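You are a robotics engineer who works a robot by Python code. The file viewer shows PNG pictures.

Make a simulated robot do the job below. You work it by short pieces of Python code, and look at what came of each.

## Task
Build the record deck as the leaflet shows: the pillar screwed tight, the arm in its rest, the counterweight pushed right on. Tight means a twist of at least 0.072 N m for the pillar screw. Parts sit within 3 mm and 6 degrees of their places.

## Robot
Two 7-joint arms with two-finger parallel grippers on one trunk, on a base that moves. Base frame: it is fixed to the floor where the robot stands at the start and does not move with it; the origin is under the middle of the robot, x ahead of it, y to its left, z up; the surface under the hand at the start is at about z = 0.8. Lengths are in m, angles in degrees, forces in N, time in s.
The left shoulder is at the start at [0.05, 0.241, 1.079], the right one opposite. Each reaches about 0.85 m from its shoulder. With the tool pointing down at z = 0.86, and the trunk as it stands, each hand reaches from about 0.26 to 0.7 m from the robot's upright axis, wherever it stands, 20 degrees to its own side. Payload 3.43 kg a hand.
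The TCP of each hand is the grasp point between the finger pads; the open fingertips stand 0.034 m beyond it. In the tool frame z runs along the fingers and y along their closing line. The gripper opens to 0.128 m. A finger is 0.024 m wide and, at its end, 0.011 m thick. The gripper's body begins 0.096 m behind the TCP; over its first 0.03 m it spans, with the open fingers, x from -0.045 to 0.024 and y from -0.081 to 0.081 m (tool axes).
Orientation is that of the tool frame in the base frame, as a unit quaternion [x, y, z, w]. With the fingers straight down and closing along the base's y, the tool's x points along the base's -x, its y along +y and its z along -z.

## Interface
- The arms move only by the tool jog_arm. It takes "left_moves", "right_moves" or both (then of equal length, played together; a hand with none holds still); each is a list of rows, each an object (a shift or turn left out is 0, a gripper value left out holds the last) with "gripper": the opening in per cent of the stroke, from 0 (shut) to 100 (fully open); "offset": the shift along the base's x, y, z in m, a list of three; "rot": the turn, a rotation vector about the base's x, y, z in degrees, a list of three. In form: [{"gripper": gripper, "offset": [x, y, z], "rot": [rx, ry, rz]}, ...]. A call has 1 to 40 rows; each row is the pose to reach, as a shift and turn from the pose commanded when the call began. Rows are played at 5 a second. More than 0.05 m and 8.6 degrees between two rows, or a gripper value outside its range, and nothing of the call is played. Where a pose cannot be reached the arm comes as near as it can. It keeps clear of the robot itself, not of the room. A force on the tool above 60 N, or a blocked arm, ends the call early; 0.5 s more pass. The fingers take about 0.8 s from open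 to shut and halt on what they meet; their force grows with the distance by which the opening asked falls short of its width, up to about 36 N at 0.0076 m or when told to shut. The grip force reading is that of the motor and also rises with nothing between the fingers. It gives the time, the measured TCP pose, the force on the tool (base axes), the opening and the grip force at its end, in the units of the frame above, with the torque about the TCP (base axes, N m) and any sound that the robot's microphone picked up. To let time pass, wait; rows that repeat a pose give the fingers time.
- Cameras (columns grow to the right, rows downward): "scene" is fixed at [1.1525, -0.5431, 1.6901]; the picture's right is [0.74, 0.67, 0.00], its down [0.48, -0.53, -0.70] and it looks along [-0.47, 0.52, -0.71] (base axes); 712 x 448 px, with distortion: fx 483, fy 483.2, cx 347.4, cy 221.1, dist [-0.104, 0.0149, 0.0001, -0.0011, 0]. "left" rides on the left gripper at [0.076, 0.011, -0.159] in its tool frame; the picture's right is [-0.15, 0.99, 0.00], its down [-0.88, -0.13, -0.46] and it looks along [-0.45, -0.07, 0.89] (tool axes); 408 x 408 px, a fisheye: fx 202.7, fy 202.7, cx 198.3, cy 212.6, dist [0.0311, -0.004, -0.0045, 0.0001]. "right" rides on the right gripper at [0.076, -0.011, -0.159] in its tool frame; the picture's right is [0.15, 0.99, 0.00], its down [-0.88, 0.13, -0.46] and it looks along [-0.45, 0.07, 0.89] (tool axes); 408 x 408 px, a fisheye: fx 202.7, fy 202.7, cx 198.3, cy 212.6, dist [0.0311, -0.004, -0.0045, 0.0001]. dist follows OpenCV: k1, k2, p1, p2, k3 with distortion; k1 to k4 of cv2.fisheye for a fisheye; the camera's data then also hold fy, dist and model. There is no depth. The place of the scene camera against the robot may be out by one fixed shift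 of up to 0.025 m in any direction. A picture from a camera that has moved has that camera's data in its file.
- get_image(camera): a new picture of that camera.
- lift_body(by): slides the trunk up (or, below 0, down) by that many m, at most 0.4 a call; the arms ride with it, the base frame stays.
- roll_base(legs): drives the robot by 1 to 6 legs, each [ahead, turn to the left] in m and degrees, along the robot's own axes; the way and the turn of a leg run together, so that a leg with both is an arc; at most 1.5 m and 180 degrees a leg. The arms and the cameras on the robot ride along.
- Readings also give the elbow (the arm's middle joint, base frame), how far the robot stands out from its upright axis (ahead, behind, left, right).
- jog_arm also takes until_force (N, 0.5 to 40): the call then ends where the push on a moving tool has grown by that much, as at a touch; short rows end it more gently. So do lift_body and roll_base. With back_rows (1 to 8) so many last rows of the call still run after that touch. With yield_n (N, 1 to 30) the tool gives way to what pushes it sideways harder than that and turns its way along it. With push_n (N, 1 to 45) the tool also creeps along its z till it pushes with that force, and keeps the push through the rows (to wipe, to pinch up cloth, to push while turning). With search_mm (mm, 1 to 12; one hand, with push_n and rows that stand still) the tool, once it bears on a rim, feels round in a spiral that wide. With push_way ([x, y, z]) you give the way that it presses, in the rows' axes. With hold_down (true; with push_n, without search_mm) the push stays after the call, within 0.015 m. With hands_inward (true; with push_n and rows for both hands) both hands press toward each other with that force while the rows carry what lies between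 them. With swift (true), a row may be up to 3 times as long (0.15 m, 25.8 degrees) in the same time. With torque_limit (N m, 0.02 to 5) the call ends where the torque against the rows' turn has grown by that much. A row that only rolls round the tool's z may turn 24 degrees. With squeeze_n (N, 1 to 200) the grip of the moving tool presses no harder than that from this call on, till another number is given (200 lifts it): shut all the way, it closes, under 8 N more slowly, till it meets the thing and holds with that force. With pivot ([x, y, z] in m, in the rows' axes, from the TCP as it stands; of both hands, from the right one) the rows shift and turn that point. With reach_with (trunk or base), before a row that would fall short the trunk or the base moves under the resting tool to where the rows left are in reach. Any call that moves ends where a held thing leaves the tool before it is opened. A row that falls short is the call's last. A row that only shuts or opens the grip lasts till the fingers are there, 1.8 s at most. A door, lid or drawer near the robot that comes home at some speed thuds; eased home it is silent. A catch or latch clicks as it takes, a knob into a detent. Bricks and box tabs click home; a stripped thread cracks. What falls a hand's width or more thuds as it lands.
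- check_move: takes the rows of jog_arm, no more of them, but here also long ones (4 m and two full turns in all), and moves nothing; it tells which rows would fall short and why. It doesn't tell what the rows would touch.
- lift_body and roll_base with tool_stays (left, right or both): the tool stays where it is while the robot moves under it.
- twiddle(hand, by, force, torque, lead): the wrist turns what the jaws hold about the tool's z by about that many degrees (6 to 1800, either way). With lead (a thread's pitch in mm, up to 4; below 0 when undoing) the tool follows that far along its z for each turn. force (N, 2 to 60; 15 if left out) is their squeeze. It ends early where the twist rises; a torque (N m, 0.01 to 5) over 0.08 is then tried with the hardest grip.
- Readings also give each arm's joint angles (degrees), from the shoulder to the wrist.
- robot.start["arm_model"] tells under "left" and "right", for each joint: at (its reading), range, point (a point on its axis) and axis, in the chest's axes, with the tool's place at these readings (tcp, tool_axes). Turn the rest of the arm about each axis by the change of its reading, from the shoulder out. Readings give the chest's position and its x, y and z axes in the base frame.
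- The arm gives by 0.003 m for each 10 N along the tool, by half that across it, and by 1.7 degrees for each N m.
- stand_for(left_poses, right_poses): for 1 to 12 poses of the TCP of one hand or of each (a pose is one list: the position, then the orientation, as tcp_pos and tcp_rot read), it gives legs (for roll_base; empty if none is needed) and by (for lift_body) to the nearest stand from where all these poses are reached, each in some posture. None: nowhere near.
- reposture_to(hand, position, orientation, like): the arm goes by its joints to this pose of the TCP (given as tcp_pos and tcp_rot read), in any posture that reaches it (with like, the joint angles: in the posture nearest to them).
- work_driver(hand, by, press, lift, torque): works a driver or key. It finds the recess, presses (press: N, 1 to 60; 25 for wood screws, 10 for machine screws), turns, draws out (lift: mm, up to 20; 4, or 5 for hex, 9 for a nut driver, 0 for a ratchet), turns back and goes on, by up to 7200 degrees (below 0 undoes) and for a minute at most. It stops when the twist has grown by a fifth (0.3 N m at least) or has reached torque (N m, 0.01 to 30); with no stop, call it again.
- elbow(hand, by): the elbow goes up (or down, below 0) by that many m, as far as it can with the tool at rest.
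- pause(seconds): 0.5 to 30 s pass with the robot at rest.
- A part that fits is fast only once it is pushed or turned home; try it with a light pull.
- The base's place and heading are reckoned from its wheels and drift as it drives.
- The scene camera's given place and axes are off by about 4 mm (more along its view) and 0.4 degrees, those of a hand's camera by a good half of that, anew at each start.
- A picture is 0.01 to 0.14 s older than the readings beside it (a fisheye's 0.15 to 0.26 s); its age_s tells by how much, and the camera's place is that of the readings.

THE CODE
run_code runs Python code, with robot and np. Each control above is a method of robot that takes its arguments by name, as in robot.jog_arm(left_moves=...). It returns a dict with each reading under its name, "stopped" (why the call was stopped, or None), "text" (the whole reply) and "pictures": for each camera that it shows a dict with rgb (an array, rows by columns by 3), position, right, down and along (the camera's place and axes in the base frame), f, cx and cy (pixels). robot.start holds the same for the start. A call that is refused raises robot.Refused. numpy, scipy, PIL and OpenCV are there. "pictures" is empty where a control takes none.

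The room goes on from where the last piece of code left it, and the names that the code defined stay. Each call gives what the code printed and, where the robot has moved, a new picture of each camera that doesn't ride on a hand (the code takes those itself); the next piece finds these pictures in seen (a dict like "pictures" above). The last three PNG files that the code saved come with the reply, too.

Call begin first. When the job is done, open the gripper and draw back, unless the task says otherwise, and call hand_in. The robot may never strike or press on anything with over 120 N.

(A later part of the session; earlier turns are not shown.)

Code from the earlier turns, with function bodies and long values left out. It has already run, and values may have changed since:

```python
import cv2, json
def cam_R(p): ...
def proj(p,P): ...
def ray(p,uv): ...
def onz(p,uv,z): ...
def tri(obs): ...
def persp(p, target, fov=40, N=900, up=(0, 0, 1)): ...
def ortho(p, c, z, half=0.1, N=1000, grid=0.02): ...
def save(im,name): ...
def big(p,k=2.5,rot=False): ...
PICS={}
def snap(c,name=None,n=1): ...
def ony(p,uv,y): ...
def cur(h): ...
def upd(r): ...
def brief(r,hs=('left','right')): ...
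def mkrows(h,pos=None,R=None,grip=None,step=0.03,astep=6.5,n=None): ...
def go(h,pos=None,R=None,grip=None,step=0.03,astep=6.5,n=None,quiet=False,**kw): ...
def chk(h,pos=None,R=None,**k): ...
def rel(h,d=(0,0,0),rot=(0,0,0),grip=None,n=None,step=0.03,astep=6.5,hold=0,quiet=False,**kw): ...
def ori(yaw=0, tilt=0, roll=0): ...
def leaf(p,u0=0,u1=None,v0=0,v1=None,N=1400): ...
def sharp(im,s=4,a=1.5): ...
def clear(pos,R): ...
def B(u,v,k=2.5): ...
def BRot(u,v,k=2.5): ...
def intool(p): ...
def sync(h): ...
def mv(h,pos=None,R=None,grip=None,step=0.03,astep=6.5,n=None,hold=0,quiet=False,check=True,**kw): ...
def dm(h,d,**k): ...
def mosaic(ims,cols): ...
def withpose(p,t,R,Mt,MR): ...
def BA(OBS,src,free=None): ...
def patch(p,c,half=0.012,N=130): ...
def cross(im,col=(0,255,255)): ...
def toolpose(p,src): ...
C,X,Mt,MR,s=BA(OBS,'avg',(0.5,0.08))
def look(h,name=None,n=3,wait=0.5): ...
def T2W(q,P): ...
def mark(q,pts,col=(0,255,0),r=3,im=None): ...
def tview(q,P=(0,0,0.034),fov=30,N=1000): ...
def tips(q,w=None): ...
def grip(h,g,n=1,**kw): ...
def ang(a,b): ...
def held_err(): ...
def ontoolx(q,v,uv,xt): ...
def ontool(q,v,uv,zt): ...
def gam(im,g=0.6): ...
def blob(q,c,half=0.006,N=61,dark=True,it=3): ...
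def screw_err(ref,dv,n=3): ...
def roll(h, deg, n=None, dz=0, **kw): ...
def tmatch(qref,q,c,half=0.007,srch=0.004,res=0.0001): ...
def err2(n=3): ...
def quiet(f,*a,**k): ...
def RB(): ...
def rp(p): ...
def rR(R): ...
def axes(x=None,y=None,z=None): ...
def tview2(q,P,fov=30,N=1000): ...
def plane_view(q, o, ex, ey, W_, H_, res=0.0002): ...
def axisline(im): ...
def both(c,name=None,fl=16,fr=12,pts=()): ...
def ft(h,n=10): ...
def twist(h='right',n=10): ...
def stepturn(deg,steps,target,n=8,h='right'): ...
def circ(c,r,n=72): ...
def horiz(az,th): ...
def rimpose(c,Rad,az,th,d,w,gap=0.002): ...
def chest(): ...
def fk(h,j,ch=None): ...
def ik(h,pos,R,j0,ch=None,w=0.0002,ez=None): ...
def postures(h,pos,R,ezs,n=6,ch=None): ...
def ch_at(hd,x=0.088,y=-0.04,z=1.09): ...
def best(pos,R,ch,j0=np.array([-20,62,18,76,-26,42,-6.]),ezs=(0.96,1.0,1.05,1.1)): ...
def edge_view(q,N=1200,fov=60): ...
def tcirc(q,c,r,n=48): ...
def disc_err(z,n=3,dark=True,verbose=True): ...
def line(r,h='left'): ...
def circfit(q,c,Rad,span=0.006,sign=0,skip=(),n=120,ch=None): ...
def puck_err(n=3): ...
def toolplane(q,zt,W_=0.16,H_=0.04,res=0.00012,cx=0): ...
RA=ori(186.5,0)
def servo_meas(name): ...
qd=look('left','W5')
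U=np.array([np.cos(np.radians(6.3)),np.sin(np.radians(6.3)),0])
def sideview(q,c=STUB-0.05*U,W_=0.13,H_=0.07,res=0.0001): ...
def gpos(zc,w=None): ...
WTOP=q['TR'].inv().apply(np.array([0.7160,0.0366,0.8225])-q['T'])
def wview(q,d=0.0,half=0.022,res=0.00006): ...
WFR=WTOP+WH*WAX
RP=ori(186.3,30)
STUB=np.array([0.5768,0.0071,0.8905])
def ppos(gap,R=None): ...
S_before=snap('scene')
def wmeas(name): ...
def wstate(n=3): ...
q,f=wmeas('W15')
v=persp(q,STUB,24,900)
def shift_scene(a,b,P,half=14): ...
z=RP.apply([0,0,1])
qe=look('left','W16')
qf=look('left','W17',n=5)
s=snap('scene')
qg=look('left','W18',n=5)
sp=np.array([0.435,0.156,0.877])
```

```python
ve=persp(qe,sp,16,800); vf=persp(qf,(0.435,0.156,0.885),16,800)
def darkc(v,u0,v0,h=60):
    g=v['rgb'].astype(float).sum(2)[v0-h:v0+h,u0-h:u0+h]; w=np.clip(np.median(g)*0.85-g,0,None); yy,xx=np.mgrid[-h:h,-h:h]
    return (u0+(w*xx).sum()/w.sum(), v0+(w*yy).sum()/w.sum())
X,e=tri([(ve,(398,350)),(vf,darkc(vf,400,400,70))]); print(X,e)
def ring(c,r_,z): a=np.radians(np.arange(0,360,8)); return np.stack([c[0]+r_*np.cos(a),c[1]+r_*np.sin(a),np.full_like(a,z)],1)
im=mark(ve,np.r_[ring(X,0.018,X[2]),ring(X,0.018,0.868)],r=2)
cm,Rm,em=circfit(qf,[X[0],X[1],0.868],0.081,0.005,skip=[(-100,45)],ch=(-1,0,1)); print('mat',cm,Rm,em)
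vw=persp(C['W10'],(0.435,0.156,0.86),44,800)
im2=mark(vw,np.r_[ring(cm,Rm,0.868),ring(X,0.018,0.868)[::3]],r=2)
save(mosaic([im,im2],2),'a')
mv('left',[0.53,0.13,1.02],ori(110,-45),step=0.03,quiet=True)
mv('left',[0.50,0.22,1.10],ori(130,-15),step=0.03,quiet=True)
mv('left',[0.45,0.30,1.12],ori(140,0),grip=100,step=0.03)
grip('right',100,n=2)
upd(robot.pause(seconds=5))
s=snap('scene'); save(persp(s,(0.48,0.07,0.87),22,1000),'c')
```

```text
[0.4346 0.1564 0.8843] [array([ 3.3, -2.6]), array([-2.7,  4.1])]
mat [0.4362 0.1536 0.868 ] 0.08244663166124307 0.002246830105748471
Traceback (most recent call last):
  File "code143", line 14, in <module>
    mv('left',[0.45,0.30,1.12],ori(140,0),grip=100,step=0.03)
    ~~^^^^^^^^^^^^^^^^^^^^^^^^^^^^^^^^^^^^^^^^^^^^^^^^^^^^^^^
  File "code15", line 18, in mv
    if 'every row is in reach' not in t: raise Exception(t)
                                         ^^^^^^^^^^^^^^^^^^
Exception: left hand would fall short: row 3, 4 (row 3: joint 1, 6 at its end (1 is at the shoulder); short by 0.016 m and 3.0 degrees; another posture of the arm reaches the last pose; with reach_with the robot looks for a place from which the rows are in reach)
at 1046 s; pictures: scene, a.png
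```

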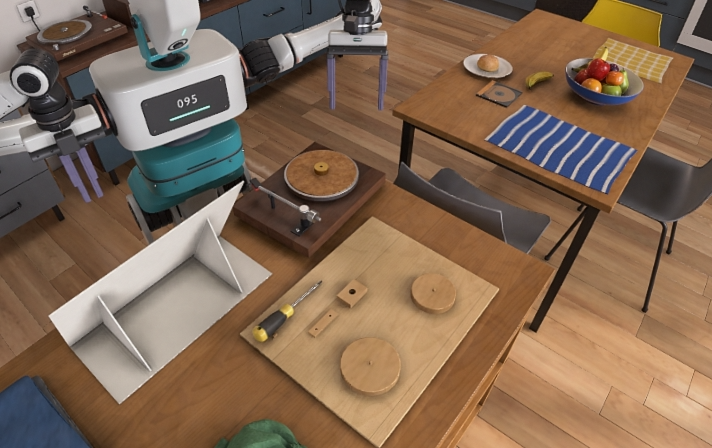

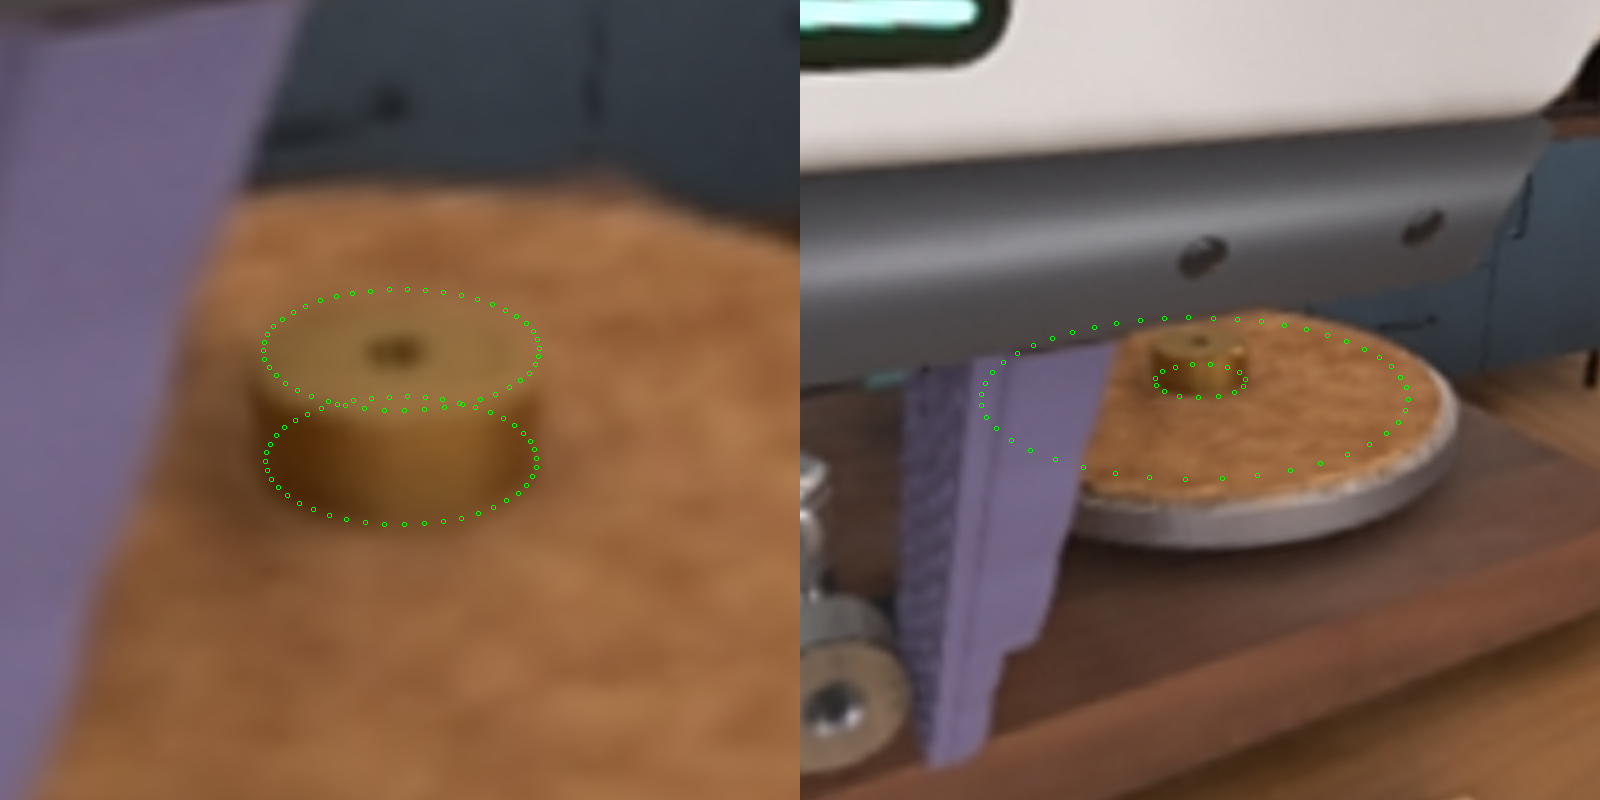

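```python
cm,Rm,em=circfit(qf,[X[0],X[1],0.868],0.094,0.005,skip=[(-100,45)],ch=(-1,0,1)); print('mat',cm,Rm,em,'puck',X)
grip('left',100,n=2); grip('right',100,n=2)
r=robot.pause(seconds=8); upd(r); brief(r)
s=snap('scene'); save(persp(s,(0.48,0.07,0.87),22,1000),'c')
save(mosaic([big(PICS['S0'],1.3),big(s,1.3)],1),'a')
```

```text
mat [0.4354 0.155  0.868 ] 0.09406108795467245 0.0004842365223292621 puck [0.4346 0.1564 0.8843]
t=1047.0 stopped=None
 left pos [0.4992, 0.2186, 1.1003] rot [0.898, -0.42, 0.118, 0.054] F [1.4, -0.1, 0.5] T [0.0, 0.01, 0.03] w 0.1276 gf 0.0
   j [140.5, 76.9, -97.7, 113.3, -62.0, 107.7, 6.1]
  | left joints allow a turn about the tool's z of: [180.0, -170.0]
t=1049.0 stopped=None
 right pos [0.3218, -0.3675, 1.1009] rot [0.108, 0.994, 0.003, 0.0] F [-0.2, 0.1, -0.4] T [0.02, 0.0, 0.0] w 0.1279 gf 0.1
   j [131.7, 62.2, -86.8, 117.4, -51.4, 114.4, -115.6]
  | right joints allow a turn about the tool's z of: [300.0, -50.0]
t=1057.0 stopped=None
 left pos [0.4992, 0.2186, 1.1003] rot [0.898, -0.42, 0.118, 0.054] F [0.3, 0.0, 0.2] T [-0.02, -0.01, 0.02] w 0.1276 gf 0.1
   j [140.5, 76.9, -97.7, 113.3, -62.0, 107.7, 6.1]
 right pos [0.3218, -0.3675, 1.1009] rot [0.108, 0.994, 0.003, 0.0] F [-0.5, 0.5, 0.0] T [0.04, 0.0, 0.03] w 0.1279 gf 0.1
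   j [131.7, 62.2, -86.8, 117.4, -51.4, 114.4, -115.6]
at 1057 s; pictures: scene, c.png, a.png
```

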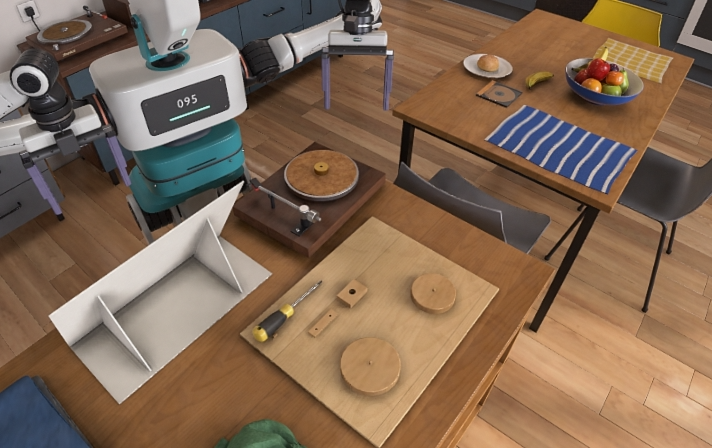

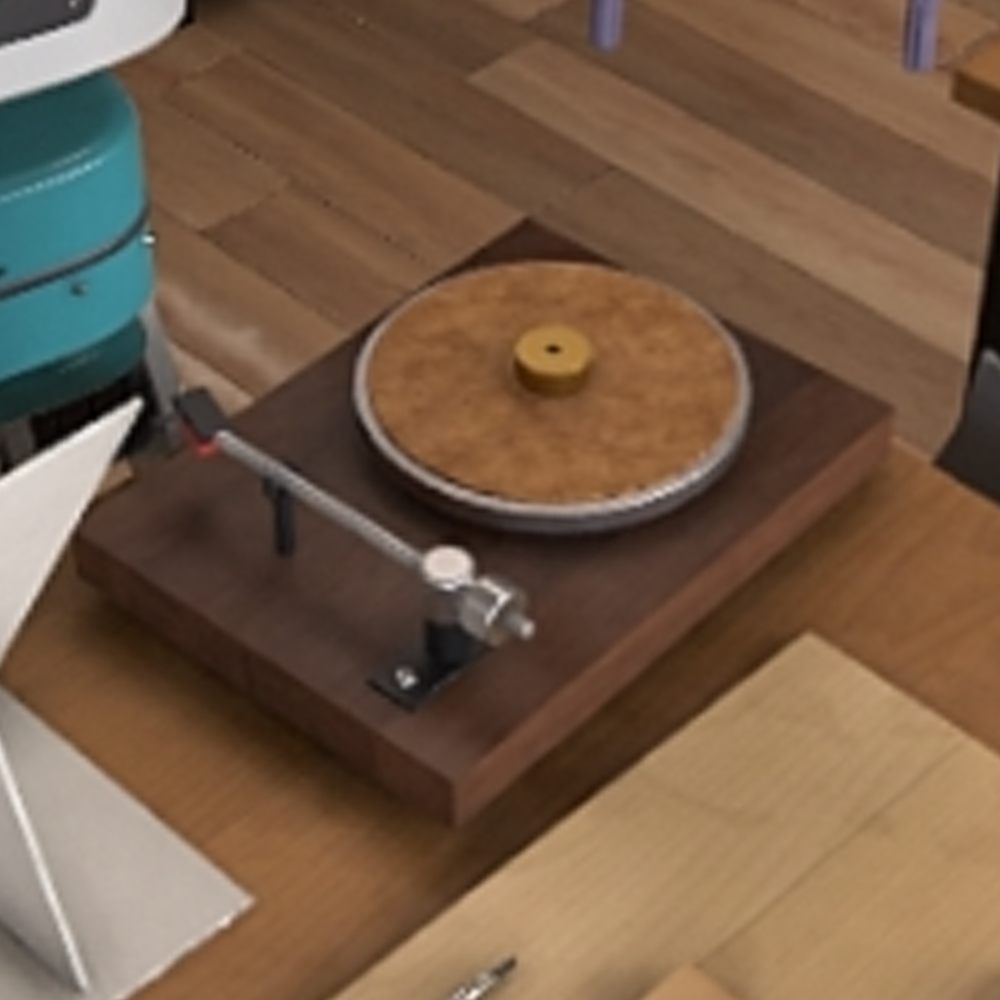

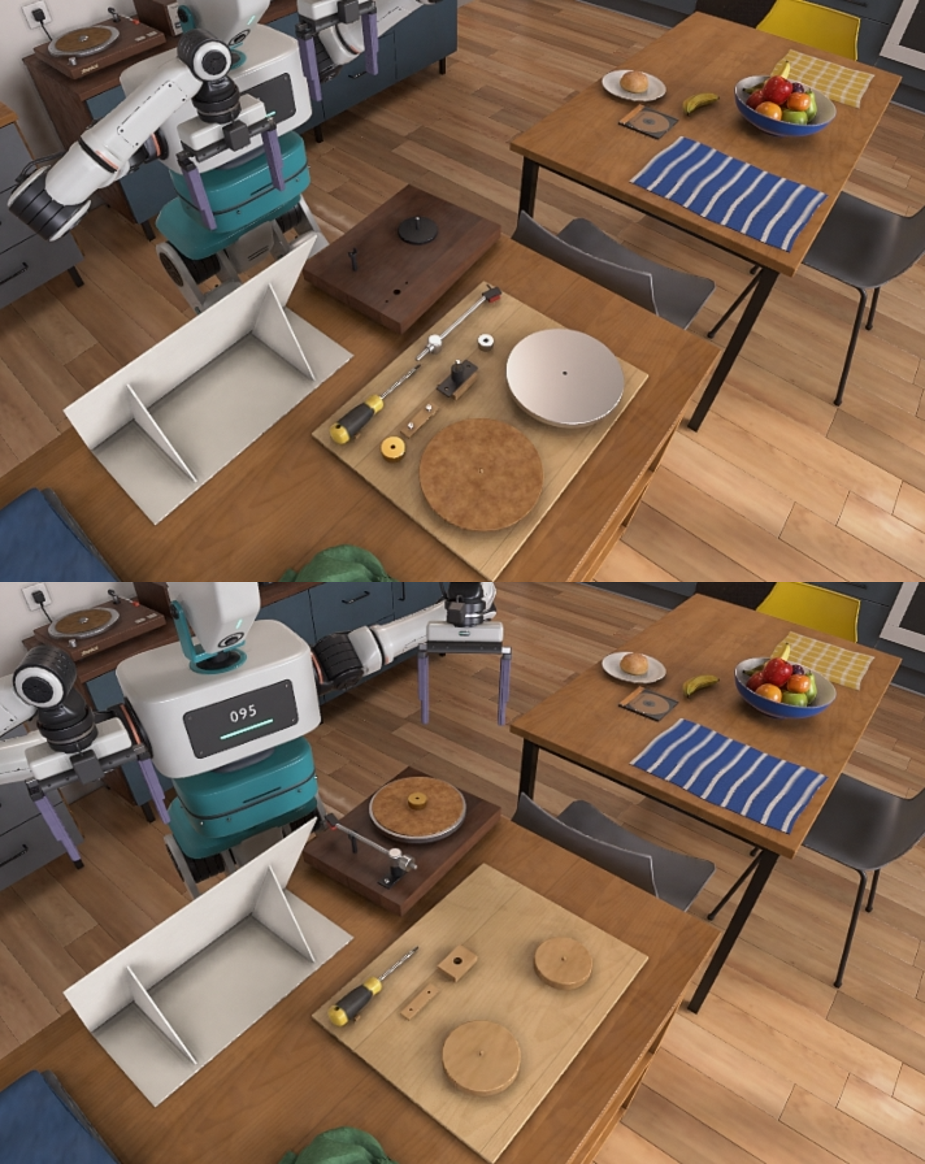

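Request:
hand_in()

```text
Handed in.
```

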